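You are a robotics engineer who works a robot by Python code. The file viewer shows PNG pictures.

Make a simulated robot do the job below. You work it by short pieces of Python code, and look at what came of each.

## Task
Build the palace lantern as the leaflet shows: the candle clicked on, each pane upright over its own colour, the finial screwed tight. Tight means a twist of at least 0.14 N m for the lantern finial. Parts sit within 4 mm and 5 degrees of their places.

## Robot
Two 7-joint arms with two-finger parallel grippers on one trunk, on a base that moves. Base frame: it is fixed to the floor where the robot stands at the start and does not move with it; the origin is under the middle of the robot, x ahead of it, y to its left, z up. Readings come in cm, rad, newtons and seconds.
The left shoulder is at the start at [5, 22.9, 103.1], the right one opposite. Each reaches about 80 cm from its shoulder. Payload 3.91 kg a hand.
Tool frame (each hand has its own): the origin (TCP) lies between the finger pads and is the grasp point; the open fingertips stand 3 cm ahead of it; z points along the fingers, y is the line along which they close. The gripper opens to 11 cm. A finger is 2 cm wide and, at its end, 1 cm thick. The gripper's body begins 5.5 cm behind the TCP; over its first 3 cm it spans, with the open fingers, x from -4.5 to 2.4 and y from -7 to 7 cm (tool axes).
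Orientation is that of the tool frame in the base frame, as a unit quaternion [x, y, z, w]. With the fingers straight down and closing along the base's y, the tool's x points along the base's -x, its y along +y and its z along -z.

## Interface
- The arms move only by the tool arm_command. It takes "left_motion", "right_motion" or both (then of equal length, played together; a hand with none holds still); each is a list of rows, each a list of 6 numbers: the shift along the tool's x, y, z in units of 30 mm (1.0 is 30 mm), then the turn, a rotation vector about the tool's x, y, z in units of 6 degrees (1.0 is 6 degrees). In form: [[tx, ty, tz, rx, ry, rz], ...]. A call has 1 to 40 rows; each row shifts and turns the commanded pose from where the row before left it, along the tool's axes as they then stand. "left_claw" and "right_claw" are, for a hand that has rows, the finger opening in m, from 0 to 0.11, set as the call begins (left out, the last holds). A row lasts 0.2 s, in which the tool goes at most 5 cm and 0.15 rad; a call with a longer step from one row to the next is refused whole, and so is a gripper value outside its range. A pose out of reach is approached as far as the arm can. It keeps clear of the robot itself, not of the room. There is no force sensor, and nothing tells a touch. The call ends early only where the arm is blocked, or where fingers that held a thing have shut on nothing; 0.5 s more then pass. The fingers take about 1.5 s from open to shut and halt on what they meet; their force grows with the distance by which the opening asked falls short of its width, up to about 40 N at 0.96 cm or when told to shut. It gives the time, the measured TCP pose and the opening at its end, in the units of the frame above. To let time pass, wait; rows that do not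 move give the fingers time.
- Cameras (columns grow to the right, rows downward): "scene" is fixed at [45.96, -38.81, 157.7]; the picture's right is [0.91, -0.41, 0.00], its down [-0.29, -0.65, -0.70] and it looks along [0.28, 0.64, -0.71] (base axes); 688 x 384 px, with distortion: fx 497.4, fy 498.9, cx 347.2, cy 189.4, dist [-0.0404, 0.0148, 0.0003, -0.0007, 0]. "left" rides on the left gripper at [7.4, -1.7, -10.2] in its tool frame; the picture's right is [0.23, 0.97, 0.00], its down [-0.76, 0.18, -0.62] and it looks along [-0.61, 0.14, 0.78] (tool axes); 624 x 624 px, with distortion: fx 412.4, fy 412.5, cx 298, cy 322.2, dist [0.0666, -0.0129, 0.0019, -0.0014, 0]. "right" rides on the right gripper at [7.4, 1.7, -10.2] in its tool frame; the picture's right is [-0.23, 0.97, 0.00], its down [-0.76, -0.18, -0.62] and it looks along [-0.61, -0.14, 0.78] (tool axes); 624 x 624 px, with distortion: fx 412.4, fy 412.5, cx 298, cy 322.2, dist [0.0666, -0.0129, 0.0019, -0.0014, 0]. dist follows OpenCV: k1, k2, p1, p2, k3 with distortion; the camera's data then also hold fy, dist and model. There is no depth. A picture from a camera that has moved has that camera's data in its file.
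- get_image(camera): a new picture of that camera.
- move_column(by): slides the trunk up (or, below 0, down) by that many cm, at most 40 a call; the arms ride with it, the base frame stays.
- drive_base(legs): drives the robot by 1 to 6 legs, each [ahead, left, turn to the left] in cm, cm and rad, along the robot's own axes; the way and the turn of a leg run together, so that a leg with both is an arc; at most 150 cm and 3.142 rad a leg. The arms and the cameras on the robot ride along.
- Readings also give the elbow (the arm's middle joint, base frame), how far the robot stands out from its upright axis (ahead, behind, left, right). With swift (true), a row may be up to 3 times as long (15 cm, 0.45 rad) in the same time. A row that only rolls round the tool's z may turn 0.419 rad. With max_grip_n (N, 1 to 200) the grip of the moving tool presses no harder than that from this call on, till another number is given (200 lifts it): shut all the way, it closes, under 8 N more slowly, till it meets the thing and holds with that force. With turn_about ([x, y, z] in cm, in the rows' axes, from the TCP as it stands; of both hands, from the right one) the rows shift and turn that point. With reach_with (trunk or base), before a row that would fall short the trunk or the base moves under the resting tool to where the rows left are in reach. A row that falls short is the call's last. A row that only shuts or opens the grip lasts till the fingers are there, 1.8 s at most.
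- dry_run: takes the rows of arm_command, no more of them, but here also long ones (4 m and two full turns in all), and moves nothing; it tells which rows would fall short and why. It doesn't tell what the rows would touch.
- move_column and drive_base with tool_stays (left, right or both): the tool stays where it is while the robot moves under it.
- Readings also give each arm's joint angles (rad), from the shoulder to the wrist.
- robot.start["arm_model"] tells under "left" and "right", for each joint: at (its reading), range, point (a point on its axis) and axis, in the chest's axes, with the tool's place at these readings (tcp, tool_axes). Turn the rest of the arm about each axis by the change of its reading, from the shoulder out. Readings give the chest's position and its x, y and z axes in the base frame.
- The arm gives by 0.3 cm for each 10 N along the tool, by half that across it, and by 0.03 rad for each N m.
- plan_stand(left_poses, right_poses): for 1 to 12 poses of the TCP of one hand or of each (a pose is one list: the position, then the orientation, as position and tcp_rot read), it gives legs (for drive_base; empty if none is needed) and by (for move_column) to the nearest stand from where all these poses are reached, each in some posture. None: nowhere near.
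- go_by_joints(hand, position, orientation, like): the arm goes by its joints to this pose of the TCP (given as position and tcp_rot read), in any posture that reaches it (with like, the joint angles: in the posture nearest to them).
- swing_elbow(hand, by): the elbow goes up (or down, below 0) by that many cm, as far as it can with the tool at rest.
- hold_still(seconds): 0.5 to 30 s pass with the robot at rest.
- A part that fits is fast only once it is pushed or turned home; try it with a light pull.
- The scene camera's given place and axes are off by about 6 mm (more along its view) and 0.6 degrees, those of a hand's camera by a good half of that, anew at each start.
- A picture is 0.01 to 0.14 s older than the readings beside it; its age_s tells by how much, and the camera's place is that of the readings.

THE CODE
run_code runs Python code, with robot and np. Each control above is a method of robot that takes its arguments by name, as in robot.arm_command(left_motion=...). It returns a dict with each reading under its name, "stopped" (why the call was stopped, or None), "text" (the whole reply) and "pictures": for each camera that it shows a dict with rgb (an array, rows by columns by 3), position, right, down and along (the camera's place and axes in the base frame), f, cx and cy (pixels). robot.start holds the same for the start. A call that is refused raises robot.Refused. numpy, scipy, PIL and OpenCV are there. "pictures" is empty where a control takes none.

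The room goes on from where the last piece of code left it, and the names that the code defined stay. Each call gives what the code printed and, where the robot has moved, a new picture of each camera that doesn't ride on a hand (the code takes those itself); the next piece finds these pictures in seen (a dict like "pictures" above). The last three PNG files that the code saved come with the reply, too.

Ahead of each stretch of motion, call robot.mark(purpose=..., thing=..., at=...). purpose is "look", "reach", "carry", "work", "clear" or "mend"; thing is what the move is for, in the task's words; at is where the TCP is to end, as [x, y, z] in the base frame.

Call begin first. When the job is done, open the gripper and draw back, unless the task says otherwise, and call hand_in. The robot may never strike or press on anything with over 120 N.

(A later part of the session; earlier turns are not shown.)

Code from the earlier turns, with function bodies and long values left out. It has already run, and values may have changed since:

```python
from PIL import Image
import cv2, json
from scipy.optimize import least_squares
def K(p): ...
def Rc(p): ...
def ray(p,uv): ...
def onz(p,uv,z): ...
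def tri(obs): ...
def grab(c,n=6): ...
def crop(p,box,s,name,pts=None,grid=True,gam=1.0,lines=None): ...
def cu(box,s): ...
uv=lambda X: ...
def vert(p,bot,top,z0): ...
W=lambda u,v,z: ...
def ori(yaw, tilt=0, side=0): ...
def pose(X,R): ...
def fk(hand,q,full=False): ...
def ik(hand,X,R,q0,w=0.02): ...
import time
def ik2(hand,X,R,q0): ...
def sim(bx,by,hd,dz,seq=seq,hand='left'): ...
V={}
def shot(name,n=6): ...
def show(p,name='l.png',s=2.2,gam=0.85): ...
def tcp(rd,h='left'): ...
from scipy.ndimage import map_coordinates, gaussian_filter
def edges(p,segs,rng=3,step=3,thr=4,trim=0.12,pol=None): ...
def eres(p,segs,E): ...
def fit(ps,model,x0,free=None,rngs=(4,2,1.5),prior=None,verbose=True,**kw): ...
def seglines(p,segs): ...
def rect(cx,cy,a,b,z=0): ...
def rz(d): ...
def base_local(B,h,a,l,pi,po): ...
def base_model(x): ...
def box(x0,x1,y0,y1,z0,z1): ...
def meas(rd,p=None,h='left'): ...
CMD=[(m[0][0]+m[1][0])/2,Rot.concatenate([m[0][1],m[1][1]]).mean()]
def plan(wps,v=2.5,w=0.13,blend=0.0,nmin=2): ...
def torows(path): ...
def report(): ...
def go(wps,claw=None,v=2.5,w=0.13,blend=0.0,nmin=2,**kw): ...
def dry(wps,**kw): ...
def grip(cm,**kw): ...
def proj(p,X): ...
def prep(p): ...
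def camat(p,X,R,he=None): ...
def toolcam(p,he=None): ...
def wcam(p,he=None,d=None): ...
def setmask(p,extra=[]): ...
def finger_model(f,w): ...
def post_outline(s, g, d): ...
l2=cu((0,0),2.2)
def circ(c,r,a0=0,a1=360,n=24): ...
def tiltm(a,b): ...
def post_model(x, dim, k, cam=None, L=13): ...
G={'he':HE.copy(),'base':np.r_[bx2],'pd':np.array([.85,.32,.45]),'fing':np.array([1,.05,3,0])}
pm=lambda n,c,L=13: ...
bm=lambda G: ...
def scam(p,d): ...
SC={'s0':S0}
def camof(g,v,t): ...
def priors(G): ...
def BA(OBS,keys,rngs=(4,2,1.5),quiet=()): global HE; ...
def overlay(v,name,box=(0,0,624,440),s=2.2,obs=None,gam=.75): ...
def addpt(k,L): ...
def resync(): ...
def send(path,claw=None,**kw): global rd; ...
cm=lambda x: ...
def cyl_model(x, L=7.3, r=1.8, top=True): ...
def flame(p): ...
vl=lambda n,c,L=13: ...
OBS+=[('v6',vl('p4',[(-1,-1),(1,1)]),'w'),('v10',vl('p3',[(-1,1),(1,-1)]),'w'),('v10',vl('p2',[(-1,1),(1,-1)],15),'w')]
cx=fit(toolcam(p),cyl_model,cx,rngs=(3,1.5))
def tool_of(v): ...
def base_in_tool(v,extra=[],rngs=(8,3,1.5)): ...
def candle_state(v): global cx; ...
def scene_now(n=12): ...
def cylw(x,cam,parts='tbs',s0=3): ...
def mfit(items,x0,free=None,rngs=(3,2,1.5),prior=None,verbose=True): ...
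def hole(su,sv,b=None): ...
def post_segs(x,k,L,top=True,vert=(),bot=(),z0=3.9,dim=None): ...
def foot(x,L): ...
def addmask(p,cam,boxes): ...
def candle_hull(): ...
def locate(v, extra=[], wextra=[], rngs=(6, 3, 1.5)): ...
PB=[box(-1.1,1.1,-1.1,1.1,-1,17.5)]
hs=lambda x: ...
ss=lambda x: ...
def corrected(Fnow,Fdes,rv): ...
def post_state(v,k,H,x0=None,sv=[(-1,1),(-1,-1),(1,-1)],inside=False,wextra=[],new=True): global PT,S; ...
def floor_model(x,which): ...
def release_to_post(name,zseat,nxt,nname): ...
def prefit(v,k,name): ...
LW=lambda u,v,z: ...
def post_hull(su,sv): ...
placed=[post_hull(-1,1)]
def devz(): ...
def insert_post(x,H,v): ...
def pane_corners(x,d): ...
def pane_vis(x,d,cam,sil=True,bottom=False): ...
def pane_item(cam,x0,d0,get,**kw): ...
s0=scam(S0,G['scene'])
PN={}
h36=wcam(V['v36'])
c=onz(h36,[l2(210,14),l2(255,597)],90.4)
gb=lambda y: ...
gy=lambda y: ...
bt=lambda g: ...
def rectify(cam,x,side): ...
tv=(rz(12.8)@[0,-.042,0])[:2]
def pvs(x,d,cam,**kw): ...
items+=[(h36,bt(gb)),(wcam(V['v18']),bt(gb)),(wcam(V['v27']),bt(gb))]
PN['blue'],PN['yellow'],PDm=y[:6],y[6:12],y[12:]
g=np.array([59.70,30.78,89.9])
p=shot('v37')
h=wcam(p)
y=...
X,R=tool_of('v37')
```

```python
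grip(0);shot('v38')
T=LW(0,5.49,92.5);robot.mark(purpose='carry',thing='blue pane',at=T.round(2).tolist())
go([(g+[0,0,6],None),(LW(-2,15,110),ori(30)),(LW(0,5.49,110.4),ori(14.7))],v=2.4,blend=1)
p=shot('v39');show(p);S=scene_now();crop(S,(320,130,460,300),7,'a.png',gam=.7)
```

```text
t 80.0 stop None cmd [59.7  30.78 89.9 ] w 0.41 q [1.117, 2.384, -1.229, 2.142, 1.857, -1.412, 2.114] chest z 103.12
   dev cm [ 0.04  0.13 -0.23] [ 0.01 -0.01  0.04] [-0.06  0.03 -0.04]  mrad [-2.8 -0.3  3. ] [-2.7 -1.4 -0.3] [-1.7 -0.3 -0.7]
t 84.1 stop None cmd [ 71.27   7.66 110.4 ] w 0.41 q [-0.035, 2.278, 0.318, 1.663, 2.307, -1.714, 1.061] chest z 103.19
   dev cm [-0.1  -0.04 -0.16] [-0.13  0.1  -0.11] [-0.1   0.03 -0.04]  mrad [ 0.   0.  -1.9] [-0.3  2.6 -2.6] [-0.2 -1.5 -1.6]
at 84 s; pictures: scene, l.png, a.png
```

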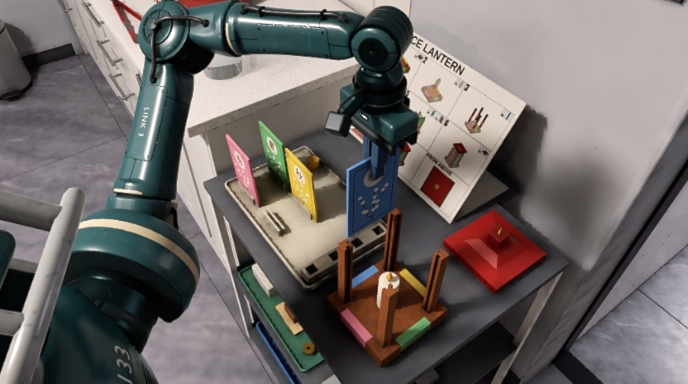

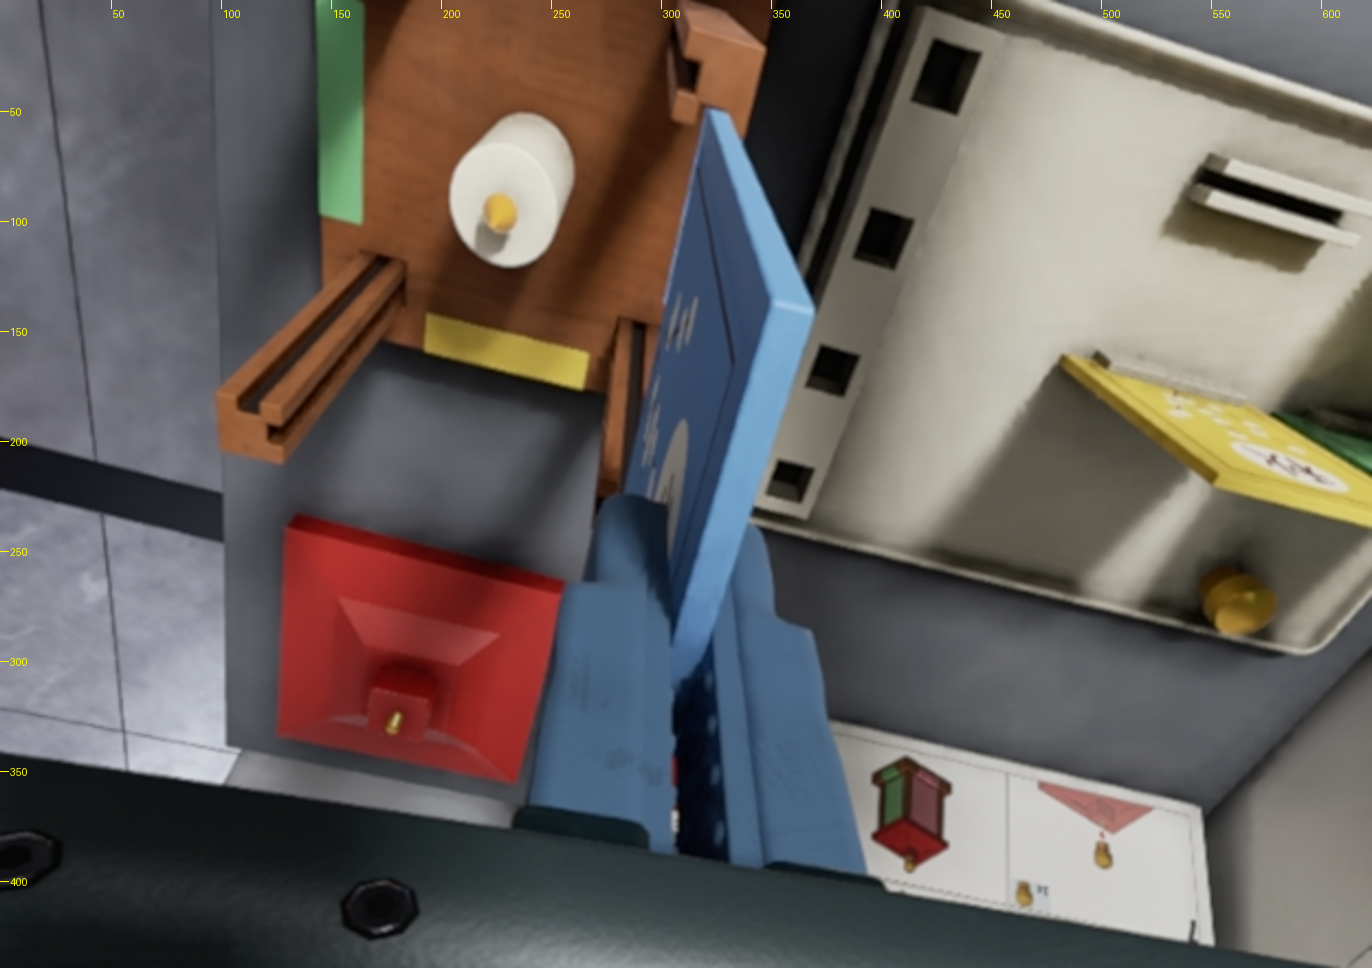

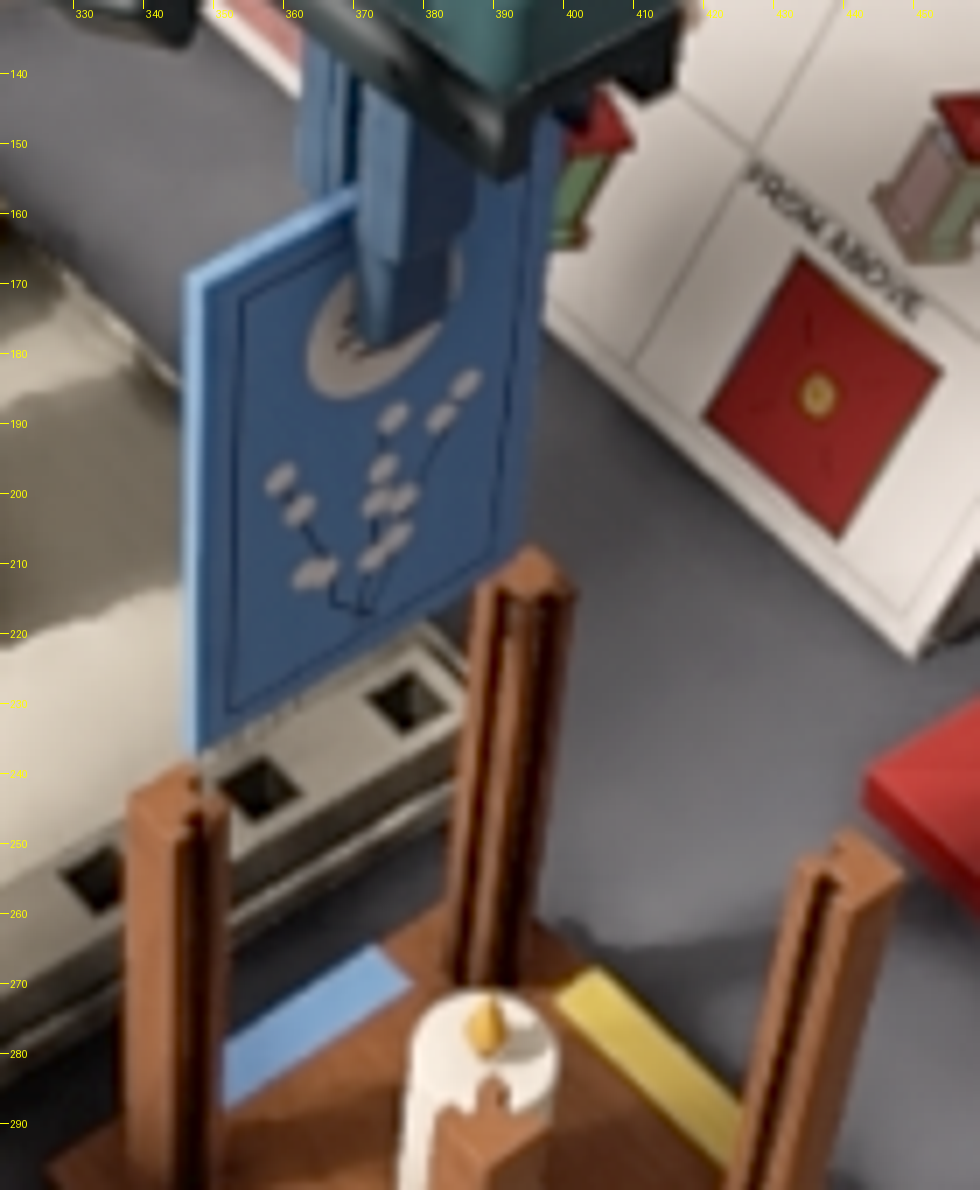

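```python
S1b=grab('scene',16);S1b['g']=np.stack([gaussian_filter(S1b['rgb'][...,i].astype(float),0.5) for i in range(3)]);SC['s1']=S1b
PANEB=[box(-5.2,5.2,-.4,.4,-.9,14.6)]
CORN={'NL':(-1,1,3),'FL':(1,1,2),'FR':(1,-1,1),'NR':(-1,-1,0)}
locate('v39',PANEB,placed)
locate('v18',PB,[]);locate('v27',PB,placed[:1]);locate('v30',PB,placed[:2])
def camof(g,v,t):
    if t=='t':return toolcam(V[v],g['he'])
    if t=='s':return scam(SC[v],g['scene'])
    c=wcam(V[v],g['he'],g['d'+v])
    if t=='b':c['mask']=V[v]['bmask']
    return c
for v in('v18','v20','v27','v28','v30','v31','v34','v39'):G['d'+v]=V[v]['d'].copy()
G['dv33']=np.zeros(6)
def sil(x,cam):
    C=rz(-x[3])@(cam['position']-x[:3]);cs=[(1,1),(1,-1),(-1,-1),(-1,1)];d0=-C[:2]
    an=[np.arctan2(d0[0]*(b*.88-C[1])-d0[1]*(a*.88-C[0]),d0@(np.array([a,b])*.88-C[:2])) for a,b in cs];return [cs[np.argmin(an)],cs[np.argmax(an)]]
def pitem(cam,n,x0,top=True,L=15,z0=0):
    s=sil(x0,cam);return (cam,lambda x:post_segs(x,CORN[n][2],L,top,s,z0=z0))
def pprior(n): return lambda y:np.r_[(foot(y,17)-hole(*CORN[n][:2]))[:2]/.04,(y[3]-14.7)/1.5,(y[2]-94.45)/.15]
setmask(V['v39'],PANEB);s1=scam(S1b,G['scene']);PP={}
for n,vs in {'NL':['v34','v39'],'FL':['v31'],'FR':['v39'],'NR':[]}.items():
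    x0=np.r_[hole(*CORN[n][:2])[:2],94.45,14.7,0,0]
    PP[n]=mfit([pitem(wcam(V[v]),n,x0) for v in vs]+[pitem(s1,n,x0)],x0,rngs=(4,2,1.5) if vs else (2,1.5),prior=pprior(n));print(n,rz(-14.7)@(PP[n][:3]-x0[:3]))
L=lambda cam:sum([seglines(cam,post_segs(PP[n],CORN[n][2],16,True,sil(PP[n],cam),z0=0)) for n in PP if ((PP[n][:3]-cam['position'])@cam['along'])>5],[])
crop(V['v39'],(80,0,380,240),4.5,'a.png',lines=L(wcam(V['v39'])),gam=.7)
crop(V['v31'],(420,140,624,380),4,'b.png',lines=L(wcam(V['v31'])),gam=.7)
crop(S1b,(320,195,460,360),7,'c.png',lines=L(s1),gam=.7)
```

```text
locate v39 [ 0.002  0.002 -0.008] [-0.1  0.6  0.8] 142 0.1
locate v18 [ 0.03  -0.001  0.141] [ 4.   3.3 -0.4] 296 0.12
locate v27 [-0.002  0.009 -0.041] [ 0.6  1.2 -0.1] 288 0.13
locate v30 [-0.009  0.084 -0.002] [-0.3 -0.  -1.9] 159 0.08
mfit [65.958  6.261 94.606 14.562 -0.004  0.001] sd [0.006 0.013 0.014 0.378 0.004 0.001] [(168, 0.2), (41, 0.28), (56, 0.28)]
NL [ 0.    -0.012  0.156]
mfit [76.57   9.046 94.63  14.62   0.006 -0.   ] sd [0.017 0.054 0.046 0.443 0.005 0.002] [(165, 0.2), (47, 0.25)]
FL [-0.009 -0.009  0.18 ]
mfit [79.394 -1.585 94.569 15.146  0.001  0.002] sd [0.021 0.01  0.034 0.785 0.001 0.002] [(102, 0.18), (59, 0.12)]
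FR [ 0.027 -0.028  0.119]
mfit [68.757 -4.28  94.451 14.735 -0.004  0.001] sd [0.048 0.061 0.09  0.87  0.004 0.003] [(59, 0.11)]
NR [0.035 0.062 0.001]
at 84 s; pictures: a.png, b.png, c.png
```

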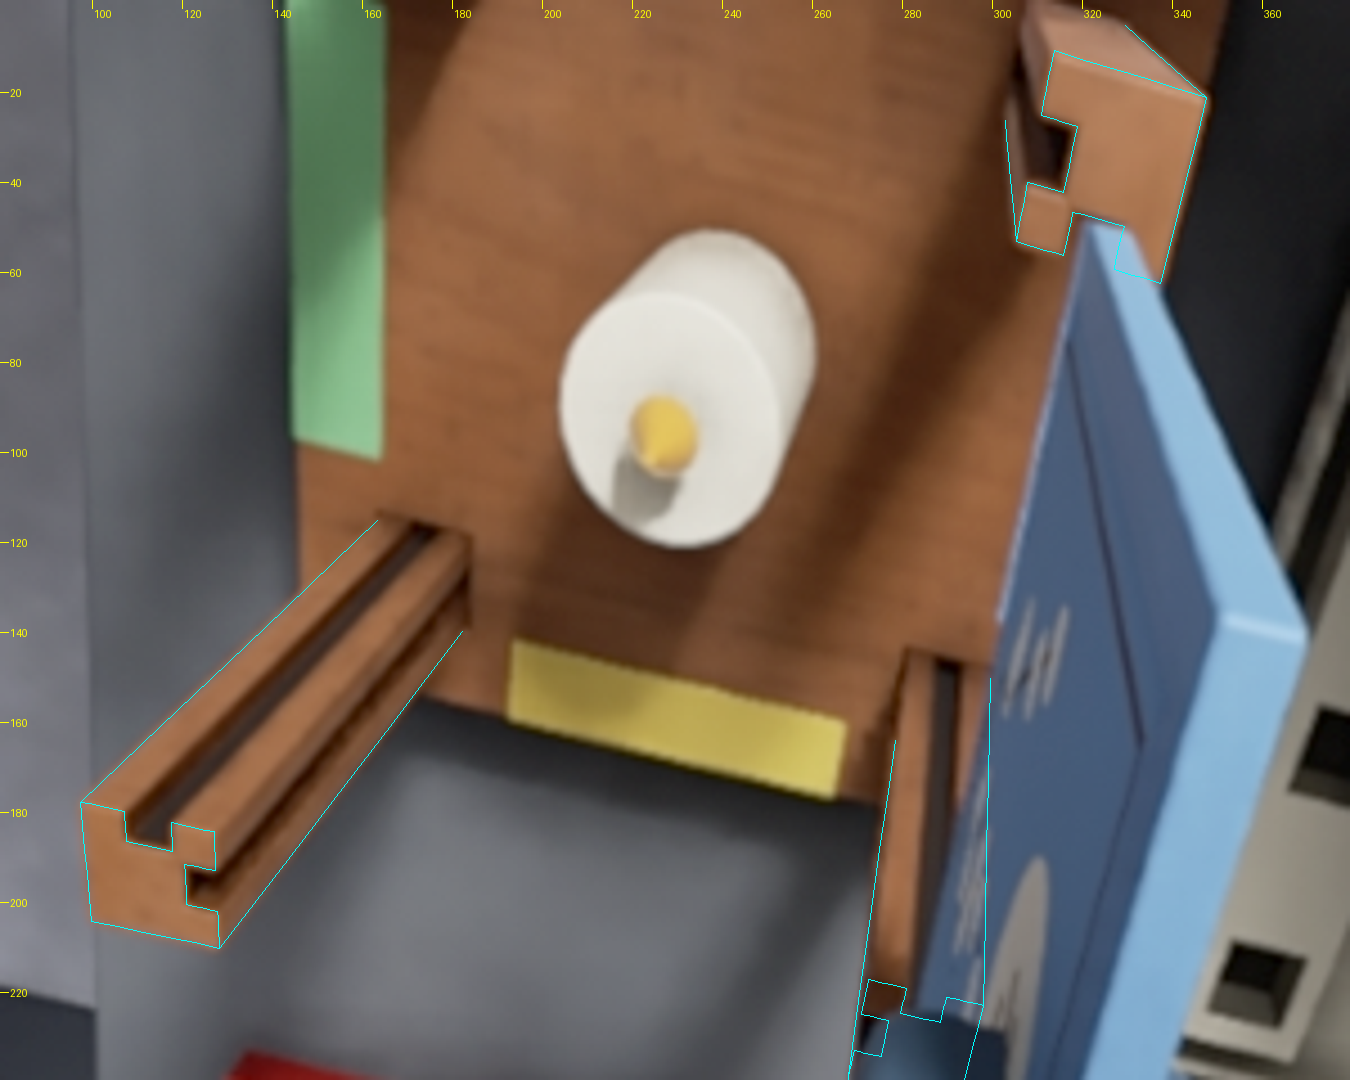

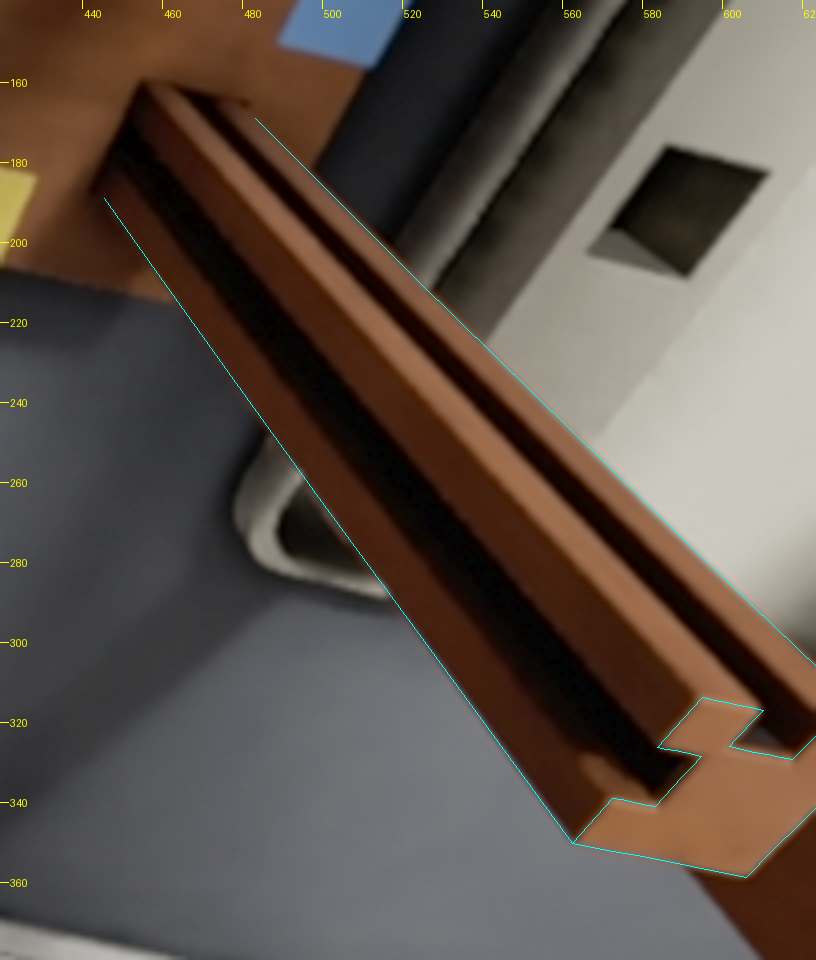

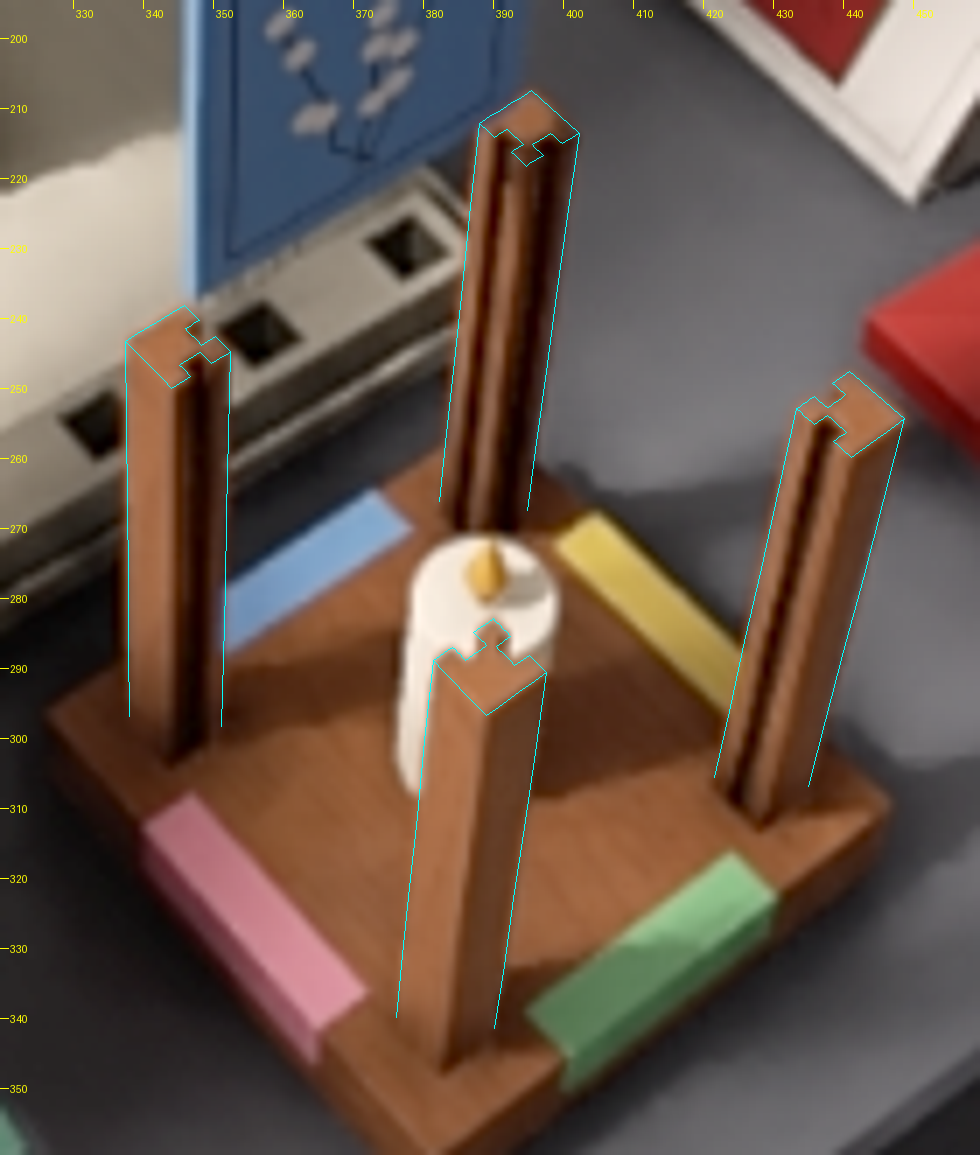

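```python
for n in PP:G[n]=PP[n].copy()
_pri0=priors
def priors(G):
    r=[_pri0(G)];zm=np.mean([G[n][2] for n in CORN])
    for n in CORN:
        y=G[n];r.append(np.r_[(foot(y,17)-(G['base'][:3]+rz(G['base'][3])@[CORN[n][0]*G['base'][5],CORN[n][1]*G['base'][5],0]))[:2]/.03,(y[3]-G['base'][3])/1.,(y[2]-zm)/.01,y[4:6]/.001])
    return np.concatenate(r)
def pobs(v,n,t):
    s=sil(G[n],camof(G,v,t));return (v,lambda G:post_segs(G[n],CORN[n][2],15,True,s,z0=0,dim=G['pd']),t)
OBS+=[(v,bm,'b') for v in('v18','v20','v27','v28','v30','v31','v34','v39')]
OBS+=[pobs('v34','NL','w'),pobs('v39','NL','w'),pobs('v39','FR','w'),pobs('v31','FL','w')]+[pobs('s1',n,'s') for n in CORN]
for v,k in(('v18','p1'),('v20','p2'),('v27','p2'),('v28','p3'),('v28','p4'),('v30','p3'),('v33','p4')):OBS.append((v,pm(k,sil(G[k],wcam(V[v])) if v in('v20','v28') else [(-1,1)]),'w'))
G['dv10']=V['v10']['d'].copy();setmask(V['v10'],[cyl_model(cx)])
t=time.time();BA(OBS,list(G),rngs=(3,1.5),quiet='x');print(time.time()-t)
```

```text
he [-0.1723 -0.1418 -0.0341  0.003  -0.0047 -0.0002] +- [0.0114 0.0089 0.0773 0.0005 0.0006 0.0007]
base [72.6521  2.3287 78.2087 14.6594  7.9914  5.4948  0.9407  3.6095  6.393   8.0549] +- [0.0199 0.0153 0.0845 0.0428 0.0086 0.0061 0.0024 0.0046 0.0068 0.0085]
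pd [0.8735 0.3052 0.4258] +- [0.0013 0.0032 0.0049]
fing [ 0.9764  0.1181  3.028  -0.0001] +- [0.006  0.005  0.0756 0.0017]
p1 [62.6547 15.2906 93.7095 13.0847  0.0015 -0.0003] +- [0.0175 0.0182 0.0801 0.2595 0.0018 0.0014]
p2 [68.093  16.5267 93.7132 12.9407  0.0003 -0.0027] +- [0.0188 0.0177 0.0801 0.359  0.0018 0.0015]
p3 [73.5721 17.7613 93.7129 12.6579  0.0008 -0.0026] +- [0.0193 0.0178 0.08   0.3254 0.0019 0.0015]
p4 [79.0116 18.9977 93.7049 12.6158 -0.0008 -0.0032] +- [0.0213 0.0167 0.0797 0.3462 0.0011 0.0013]
candle [76.0915 29.0052 82.9863  1.8025] +- [0.0332 0.0286 0.1063 0.009 ]
dv0 [-0.0024 -0.0031 -0.0019 -0.0001  0.0001 -0.0001] +- 
dv1 [ 0.054  -0.0613  0.0051 -0.0015 -0.0014 -0.0001] +- 
dv2 [-0.0311 -0.0117  0.0363 -0.0005 -0.0005 -0.0012] +- 
dv3 [-0.0218 -0.0204  0.0171  0.0006  0.0004  0.0001] +- 
scene [-0.056  -0.7053  1.2719 -0.009  -0.0047  0.0074] +- [0.1339 0.1258 0.1332 0.0014 0.0014 0.0012]
dv4 [-0.0378 -0.0174 -0.0087  0.      0.0001  0.    ] +- 
dv5 [ 0.  0.  0.  0.  0. -0.] +- 
dv6 [ 0.008   0.0224 -0.0049 -0.0005 -0.0001  0.0002] +- 
dv10 [ 0.0008  0.0284  0.0047 -0.0002  0.0005 -0.0014] +- 
dv18 [ 0.007   0.0296  0.0398  0.0003  0.0007 -0.0006] +- 
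dv20 [ 0.0365 -0.0048  0.0031 -0.0002  0.0005  0.001 ] +- 
dv27 [-0.0303  0.0003 -0.0457  0.0001 -0.0002 -0.    ] +- 
dv28 [ 0.0404 -0.0036  0.0301 -0.0008 -0.0004 -0.0006] +- 
dv30 [-0.0086  0.0459 -0.0094  0.001   0.0001 -0.0007] +- 
dv31 [-0.0018 -0.0239  0.0095 -0.0001 -0.0002  0.0002] +- 
dv34 [ 0.0514  0.0506 -0.0409 -0.0002 -0.0002 -0.    ] +- 
dv39 [-0.0128 -0.0137  0.0027 -0.0001  0.0001  0.0002] +- 
dv33 [-0.0513 -0.0142 -0.0425  0.0002  0.0004  0.    ] +- 
NL [65.95    6.2466 94.607  14.6081 -0.     -0.    ] +- [0.0182 0.0202 0.0814 0.409  0.0009 0.0008]
FL [76.5559  9.0584 94.6083 14.3679 -0.0001  0.0001] +- [0.0231 0.0262 0.0815 0.4619 0.0009 0.0008]
FR [79.3632 -1.6064 94.6062 14.9189  0.0001 -0.    ] +- [0.0286 0.0206 0.0818 0.6664 0.0009 0.0009]
NR [68.7214 -4.3725 94.6073 14.6829 -0.0001 -0.0001] +- [0.0328 0.0331 0.0819 0.9615 0.001  0.001 ]
[('v1', 509, 0.11), ('v2', 453, 0.11), ('v2', 124, 0.09), ('v2', 93, 0.14), ('v2', 47, 0.13), ('v2', 61, 0.17), ('v3', 142, 0.17), ('v3', 72, 0.1), ('v1', 169, 0.12), ('v2', 130, 0.11), ('v3', 134, 0.12), ('s0', 217, 0.1), ('s0', 24, 0.08), ('s0', 60, 0.15), ('s0', 52, 0.15), ('s0', 42, 0.18), ('s0', 61, 0.13), ('v10', 550, 0.14), ('v4', 51, 0.1), ('v6', 94, 0.1), ('v10', 33, 0.22), ('v10', 12, 0.05), ('v18', 297, 0.11), ('v20', 417, 0.14), ('v27', 288, 0.13), ('v28', 329, 0.1), ('v30', 158, 0.09), ('v31', 317, 0.07), ('v34', 254, 0.11), ('v39', 142, 0.1), ('v34', 167, 0.2), ('v39', 40, 0.27), ('v39', 101, 0.16), ('v31', 164, 0.18), ('s1', 58, 0.21), ('s1', 51, 0.22), ('s1', 61, 0.14), ('s1', 59, 0.14), ('v18', 119, 0.19), ('v20', 148, 0.16), ('v27', 113, 0.11), ('v28', 178, 0.14), ('v28', 88, 0.19), ('v30', 109, 0.1), ('v33', 118, 0.18)]
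37.163848876953125
at 84 s; pictures: none, as the robot has not moved
```

```python
ZT=94.607
def pane_from_tool(X,R,dz=.65):
    yw=np.degrees(np.arctan2(R[1,1],R[0,1]));ax=-R[:,2];return np.r_[X-R[:,2]*dz,yw,-ax[1],ax[0]]
def scene_mask(S,X,R,extra=[]):
    S['mask']=np.zeros(S['rgb'].shape[:2],bool);m=np.zeros(S['rgb'].shape[:2],np.uint8)
    for b in [bb@R.T+X for bb in(box(-1.1,1.1,-2.2,2.2,-5.5,3),box(-2.5,2.5,-6,6,-9,-5.5),box(-4.5,3.5,-3.5,3.5,-20,-7),box(6,10,-3.7,.3,-13,-9))]+list(extra):
        cv2.fillConvexPoly(m,cv2.convexHull(proj(S,np.reshape(b,(-1,3))).round().astype(np.int32)),1)
    S['mask']=cv2.dilate(m,np.ones((3,3),np.uint8))>0
setmask(V['v39']);h=wcam(V['v39']);X,R=tool_of('v39');s1=scam(S1b,G['scene']);scene_mask(s1,X,R,placed)
x0=pane_from_tool(X,R);d0=np.array([.224,4.97,14.9]);ga=lambda y:(y[:6],y[6:])
y=mfit([pane_item(h,x0,d0,ga,bottom=True),pane_item(s1,x0,d0,ga,bottom=True),(h,lambda y:pane_corners(*ga(y))[0][[[2,3],[0,2]]])],np.r_[x0,d0],rngs=(4,2,1.5))
lu=lambda P:(np.atleast_2d(P)-np.r_[G['base'][:2],ZT])@rz(G['base'][3])
print(lu(pane_corners(*ga(y))[0]))
crop(h,(280,20,390,240),6,'a.png',lines=seglines(h,pvs(*ga(y),h,sil=False,bottom=True)))
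crop(s1,(335,135,410,250),11,'b.png',lines=seglines(s1,pvs(*ga(y),s1,sil=False,bottom=True)))
```

```text
mfit [ 71.177   7.821 110.294 104.517  -0.012   0.007   0.242   4.937  14.181] sd [0.035 0.043 0.175 0.155 0.003 0.003 0.004 0.025 0.182] [(89, 0.12), (40, 0.13), (38, 0.06)]
[[ 4.898  5.433 15.641]
 [ 4.762  5.296  1.462]
 [-4.975  5.457 15.736]
 [-5.112  5.321  1.556]
 [ 4.9    5.916 15.637]
 [ 4.763  5.779  1.457]
 [-4.974  5.941 15.732]
 [-5.11   5.804  1.552]]
at 84 s; pictures: a.png, b.png
```

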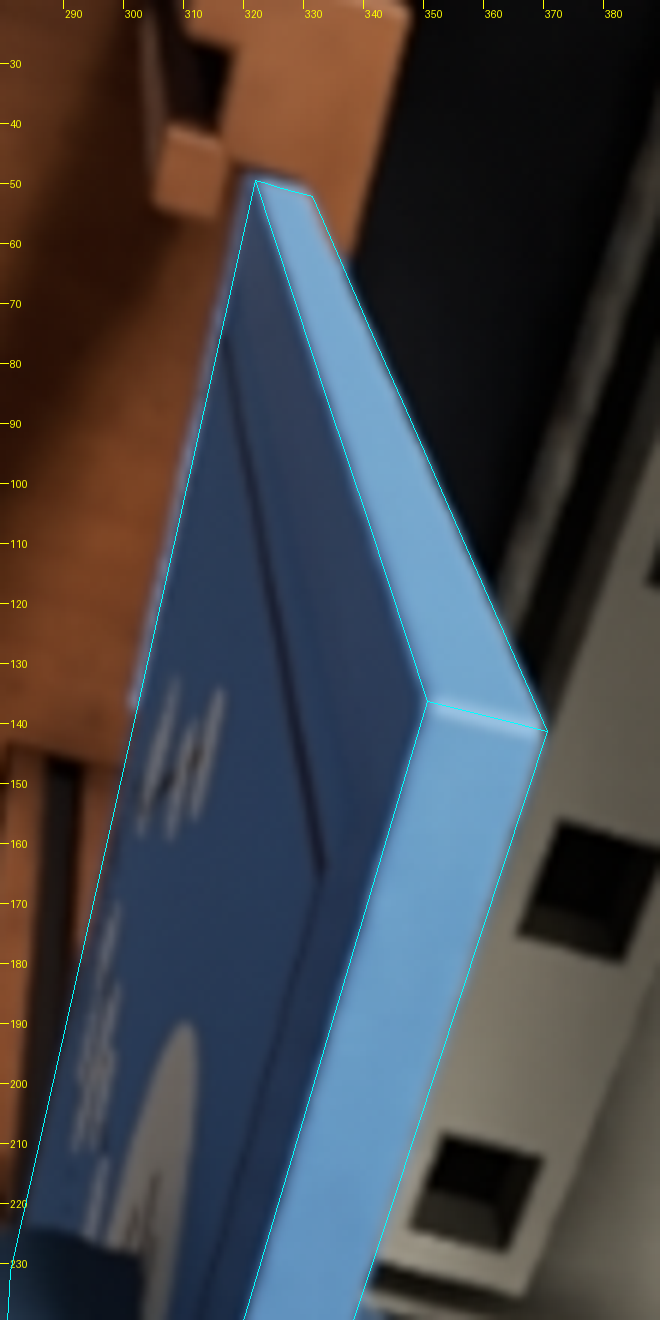

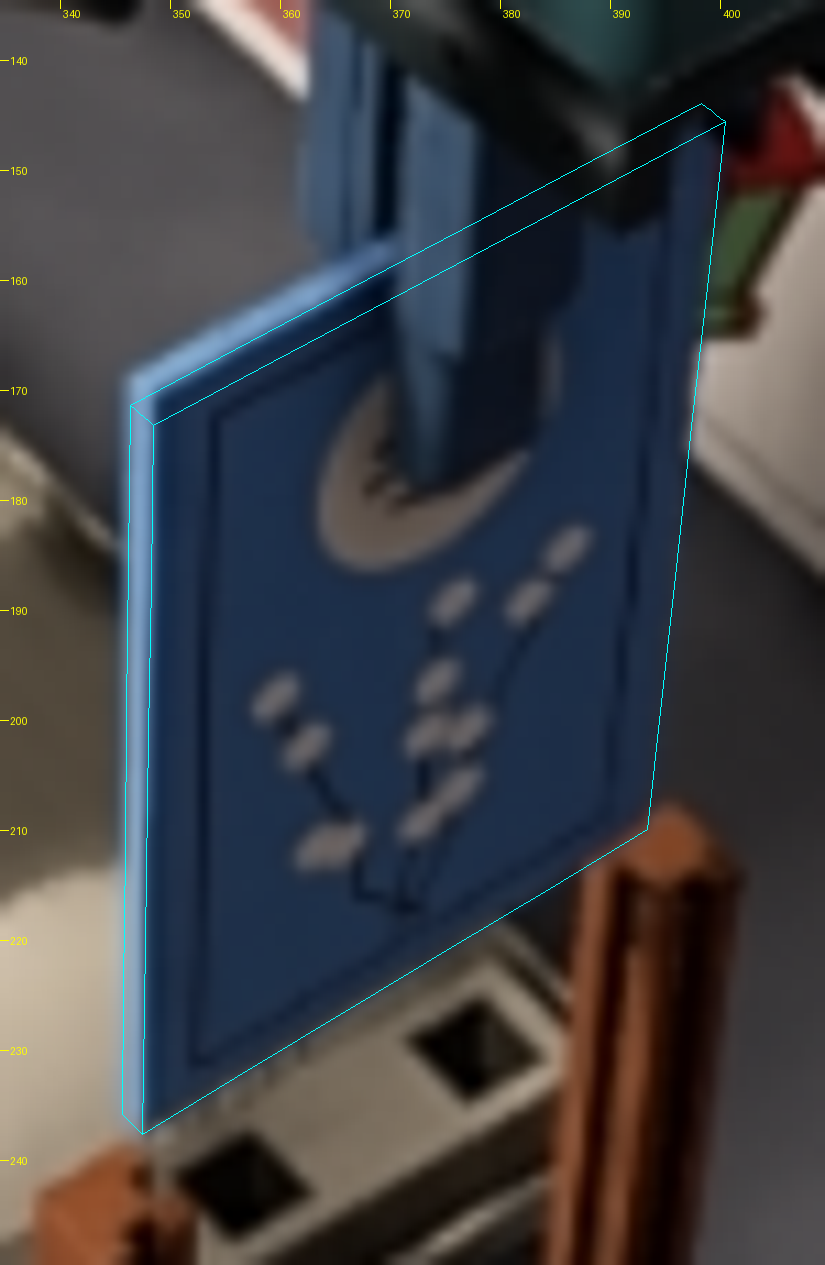

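```python
def chroma(cam,c):
    c=np.array(c,float);c/=np.linalg.norm(c);q=dict(cam);g=cam['g'];q['g']=g-c[:,None,None]*np.tensordot(c,g,1);return q
COL={'blue':([85,125,170],[60,95,150])}
def pane_prior(X,R,dz,d0,sd=(.02,.05,.15)):
    def f(y):
        t=R.T@(y[:3]-X);n=R.T@(tiltm(y[4],y[5])@rz(y[3]))[:,0];return np.r_[t[1]/.04,(t[2]+dz)/.1,n[0]/.008,n[2]/.008,(y[6:]-d0)/sd]*.5
    return f
hc=chroma(h,COL['blue'][0]);sc_=chroma(s1,COL['blue'][1])
y=mfit([pane_item(hc,x0,d0,ga,bottom=True),pane_item(sc_,x0,d0,ga,bottom=True),(h,lambda y:pane_corners(*ga(y))[0][[[2,3],[0,2]]])],np.r_[x0,d0],rngs=(4,2,1.5),prior=pane_prior(X,R,.6,d0))
print(lu(pane_corners(*ga(y))[0]),R.T@(y[:3]-X),R.T@(foot(y,y[8])-X))
crop(h,(280,20,390,240),6,'a.png',lines=seglines(h,pvs(*ga(y),h,sil=False,bottom=True)))
crop(s1,(335,135,410,250),11,'b.png',lines=seglines(s1,pvs(*ga(y),s1,sil=False,bottom=True)))
```

```text
mfit [ 71.07    7.683 111.063 105.153  -0.004   0.001   0.223   4.989  14.912] sd [0.032 0.038 0.154 0.148 0.002 0.002 0.004 0.024 0.146] [(87, 0.1), (31, 0.12), (37, 0.06)]
[[ 4.815  5.4   16.445]
 [ 4.781  5.344  1.533]
 [-5.163  5.314 16.468]
 [-5.197  5.258  1.556]
 [ 4.812  5.846 16.443]
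 [ 4.777  5.79   1.531]
 [-5.167  5.76  16.466]
 [-5.201  5.704  1.554]] [ 0.072  0.011 -0.762] [ 0.093 -0.045 14.15 ]
at 84 s; pictures: a.png, b.png
```

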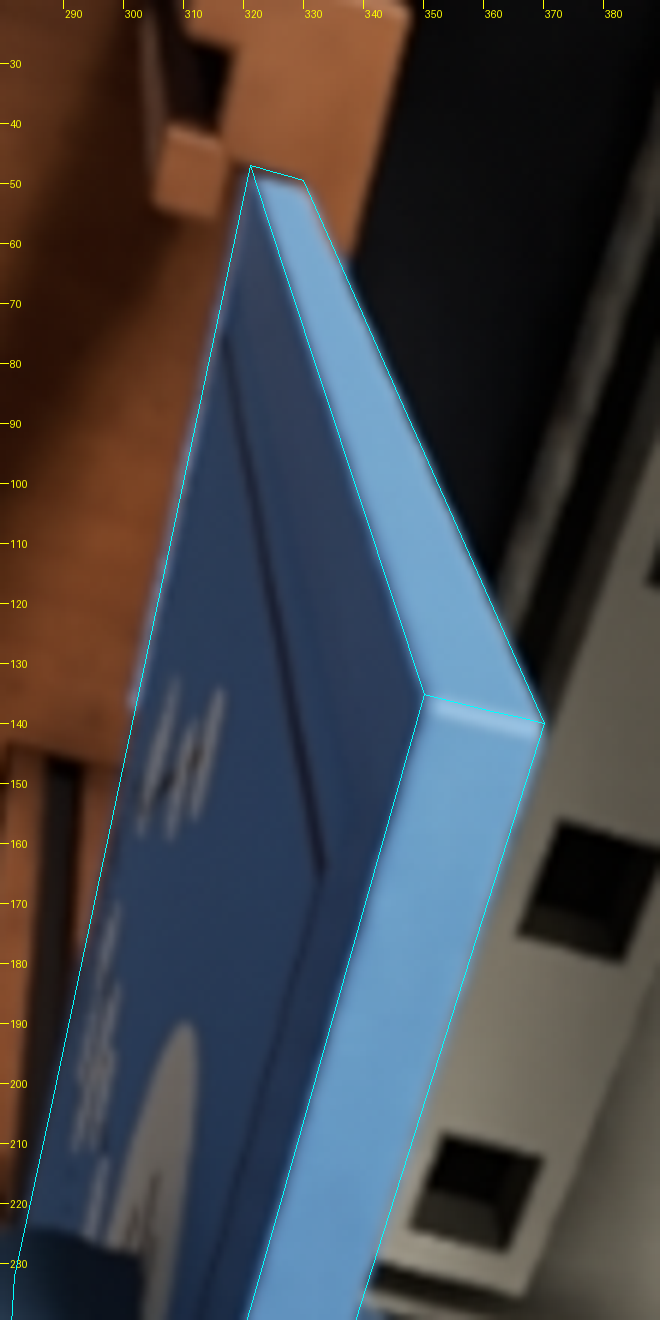

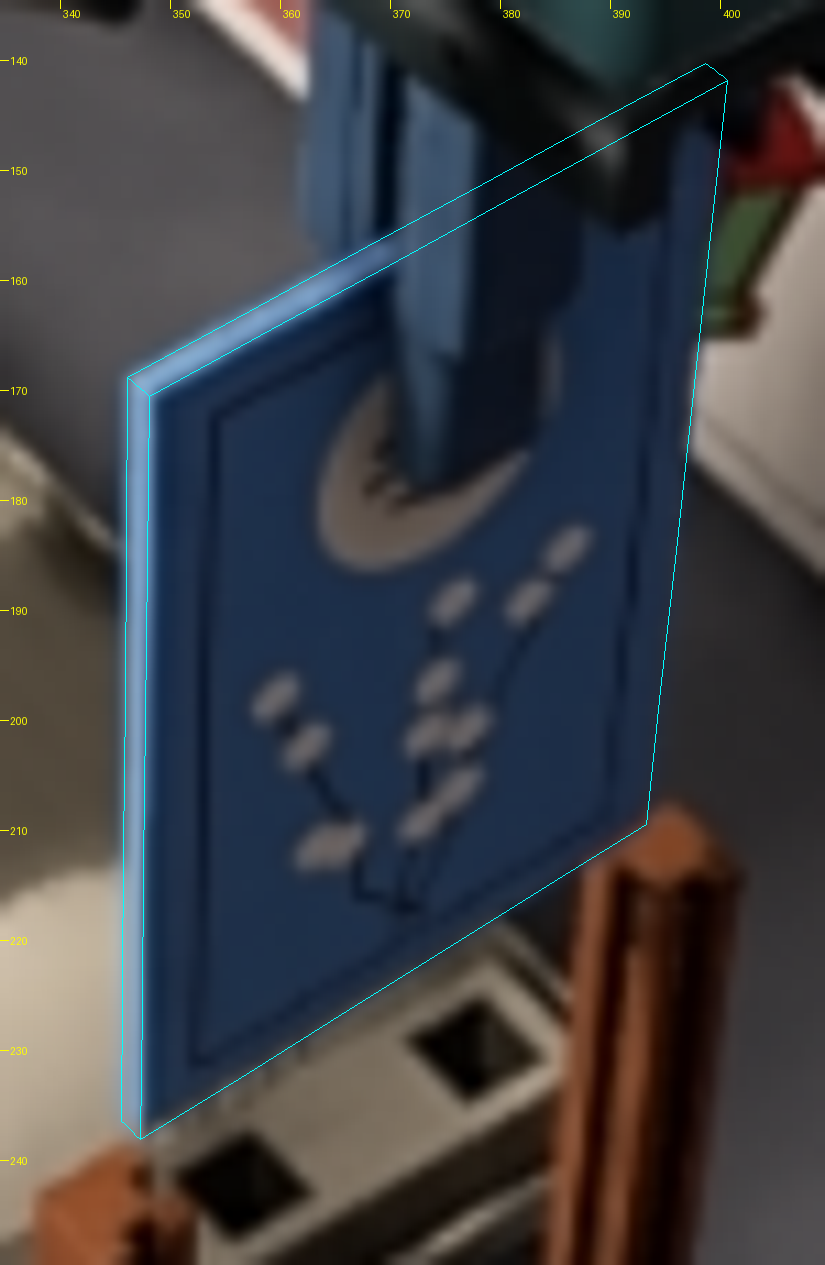

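```python
DP=np.array([.222,4.96,14.9])
def locate2(v,extra,wextra,posts,rngs=(5,3,1.5)):
    p=V[v];p.pop('d',None);setmask(p,extra);pm_=p['mask'].copy();addmask(p,wcam(p),[candle_hull()]+wextra);d=np.zeros(6);Sg=base_model(G['base'])
    Sp=np.concatenate([post_segs(G[n],CORN[n][2],15,True) for n in posts])
    for rg in rngs:
        c=wcam(p,d=d);E=edges(c,Sg,rg);c['mask']=pm_;E2=edges(c,Sp,min(rg,3),step=2)
        d=least_squares(lambda d:np.r_[eres(wcam(p,d=d),Sg,E),eres(wcam(p,d=d),Sp,E2),d[:3]/.15,d[3:]/.003],d,loss='cauchy',f_scale=.4,x_scale=[1,1,1,.03,.03,.03]).x
    p['d']=d;print('locate',v,d[:3],(d[3:]*1e3).round(1),len(E),len(E2));p['bmask']=p['mask'];setmask(p)
def pane_state(v,col,posts,PT0=None,smask=(),new=True,bottom=True,use_scene=True):
    global PTp,S
    p=shot(v) if new else V[v];S=scene_now(10);locate2(v,PANEB,placed,posts);h=wcam(p);X,R=tool_of(v);scene_mask(S,X,R,list(placed)+list(smask))
    x0=pane_from_tool(X,R,-PTp[2]);x0[:3]=X+R@PTp
    hc=chroma(h,COL[col][0]);sc_=chroma(S,COL[col][1])
    it=[pane_item(hc,x0,DP,ga,bottom=bottom),(h,lambda y:pane_corners(*ga(y))[0][[[2,3],[0,2]]])]
    if use_scene:it+=[pane_item(sc_,x0,DP,ga,bottom=bottom)]
    if bottom:it+=[(hc,lambda y:pane_corners(*ga(y))[0][[[3,7]]*5])]
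    y=mfit(it,np.r_[x0,DP],rngs=(3,2,1.5),prior=pane_prior(X,R,-PTp[2],DP,(.01,.02,.05)))
    c=lu(pane_corners(*ga(y))[0]);PTp=R.T@(y[:3]-X)
    print('near bottom',(c[3]+c[7])/2,'far bottom',(c[1]+c[5])/2,'foot',lu(foot(y,y[8]))[0],'top',lu(y[:3])[0],'\n in tool',PTp,R.T@(foot(y,y[8])-X))
    q=proj(h,pane_corners(*ga(y))[0][3])[0].round();crop(h,(q[0]-40,max(q[1]-45,0),q[0]+40,max(q[1]-45,0)+80),9,'a.png',gam=.7,lines=seglines(h,pvs(*ga(y),h,sil=False,bottom=True)));a=np.array(Image.open('a.png'))
    q=proj(S,foot(y,9))[0].round();crop(S,(q[0]-50,q[1]-60,q[0]+50,q[1]+60),6,'a.png',gam=.7,lines=seglines(S,pvs(*ga(y),S,bottom=True)));Image.fromarray(np.hstack([a,np.array(Image.open('a.png'))])).save('a.png')
    return y
PTp=np.array([.05,0,-.72]);RL=rz(G['base'][3])
go([(CMD[0]+RL@[.19,-.04,-1.25],None)],v=.5)
y=pane_state('v40','blue',['NL','FR'])
```

```text
t 85.3 stop None cmd [ 71.46   7.67 109.15] w 0.41 q [-0.042, 2.262, 0.305, 1.686, 2.292, -1.689, 1.068] chest z 103.19
   dev cm [-0.15  0.09 -0.15] [-0.07  0.08  0.08] [-0.07  0.03 -0.03]  mrad [0.  0.  0.1] [1.1 2.2 0.7] [-0.4  2.  -0.7]
locate v40 [ 0.025 -0.04  -0.023] [ 0.3 -0.5 -0.2] 146 111
mfit [ 71.285   7.648 110.001 104.884  -0.     -0.001   0.225   4.949  14.897] sd [0.03  0.028 0.098 0.141 0.001 0.001 0.004 0.027 0.06 ] [(80, 0.1), (37, 0.09), (32, 0.21), (5, 0.05)]
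near bottom [-4.913  5.467  0.493] far bottom [4.985 5.506 0.501] foot [0.036 5.486 0.497] top [ 0.023  5.492 15.394] 
 in tool [ 0.119 -0.024 -0.891] [ 0.095 -0.043 14.006]
at 85 s; pictures: scene, a.png
```

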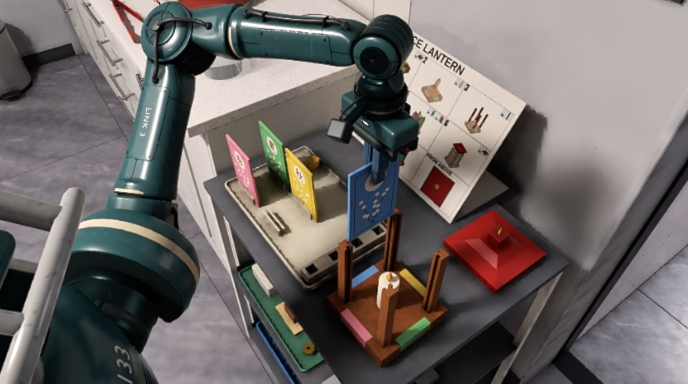

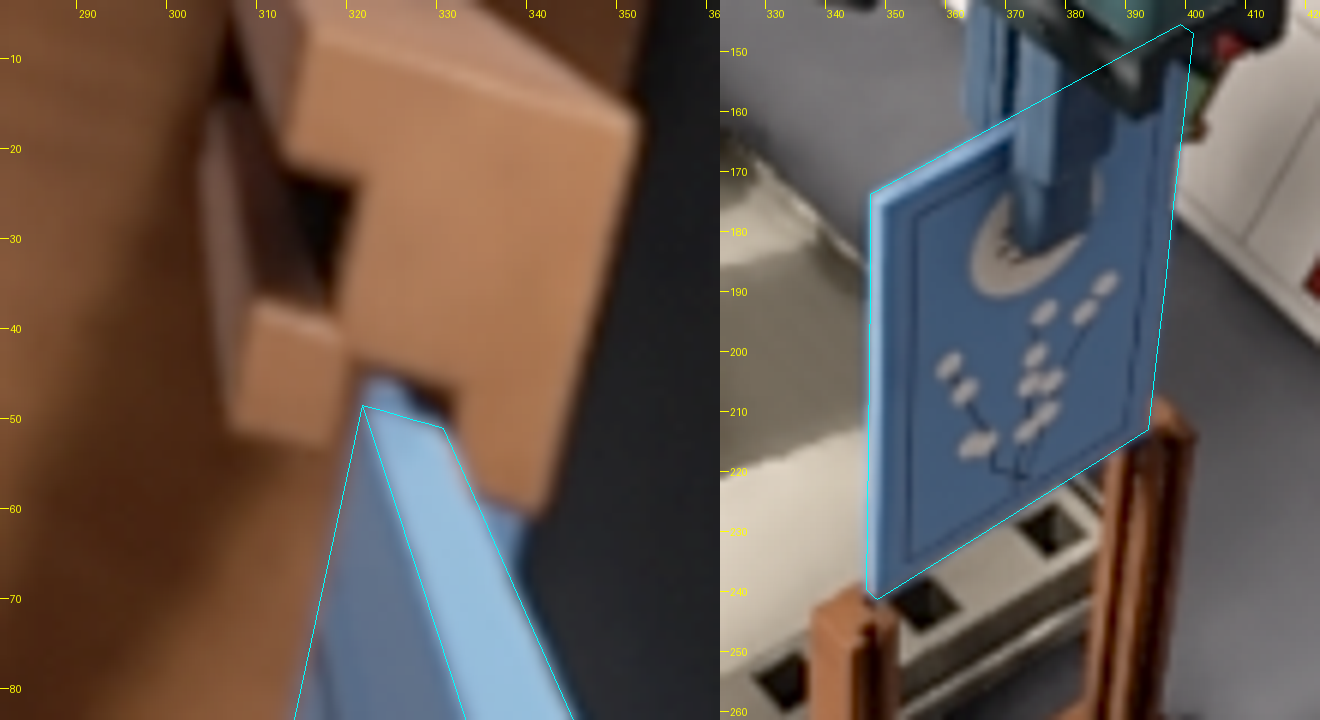

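```python
def slide_pane(y,tgt,v):
    f=lu(foot(y,y[8]))[0];c=CMD[0]+RL@[tgt[0]-f[0],tgt[1]-f[1],0]
    go([(c-[0,0,max(f[2]-.25,.05)],None),(c-[0,0,f[2]+.5],None)],v=.35)
    if devz()>.17: print('NOT IN');return False
    go([(c-[0,0,f[2]+8],None)],v=1.2)
    if devz()>.2: print('STUCK');return False
    go([(c-[0,0,f[2]+16.4+.2],None)],v=1.2)
    p=shot(v);show(p);print('tcp z',prep(p)['T'][0][2]);return True
print(slide_pane(y,(0,5.495),'v41'))
```

```text
t 86.5 stop None cmd [ 71.42   7.67 108.15] w 0.41 q [-0.042, 2.246, 0.293, 1.712, 2.276, -1.669, 1.079] chest z 103.19
   dev cm [-0.03 -0.02 -0.02] [ 0.05 -0.04  0.  ] [ 0.    0.07 -0.09]  mrad [0.  0.  0.1] [ 2.1  3.2 -0.7] [1.  2.7 0.7]
t 88.6 stop None cmd [ 71.42   7.67 100.65] w 0.41 q [-0.058, 2.147, 0.202, 1.878, 2.157, -1.513, 1.15] chest z 103.19
   dev cm [-0.08  0.03 -0.  ] [-0.28 -0.   -0.  ] [-0.08  0.01 -0.03]  mrad [0.  0.  0.1] [ 0.8  1.7 -0.7] [ 0.3  0.5 -0.5]
t 90.6 stop None cmd [71.42  7.67 92.05] w 0.41 q [-0.155, 2.065, 0.119, 1.983, 2.005, -1.337, 1.211] chest z 103.11
   dev cm [-0.13  0.09  0.47] [ 0.01 -0.    0.51] [-0.08 -0.01  0.34]  mrad [0.  0.  0.1] [ 0.4  1.1 -0.1] [ 1.8 -0.  -1.8]
tcp z 92.50187797069684
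True
at 91 s; pictures: scene, l.png
```

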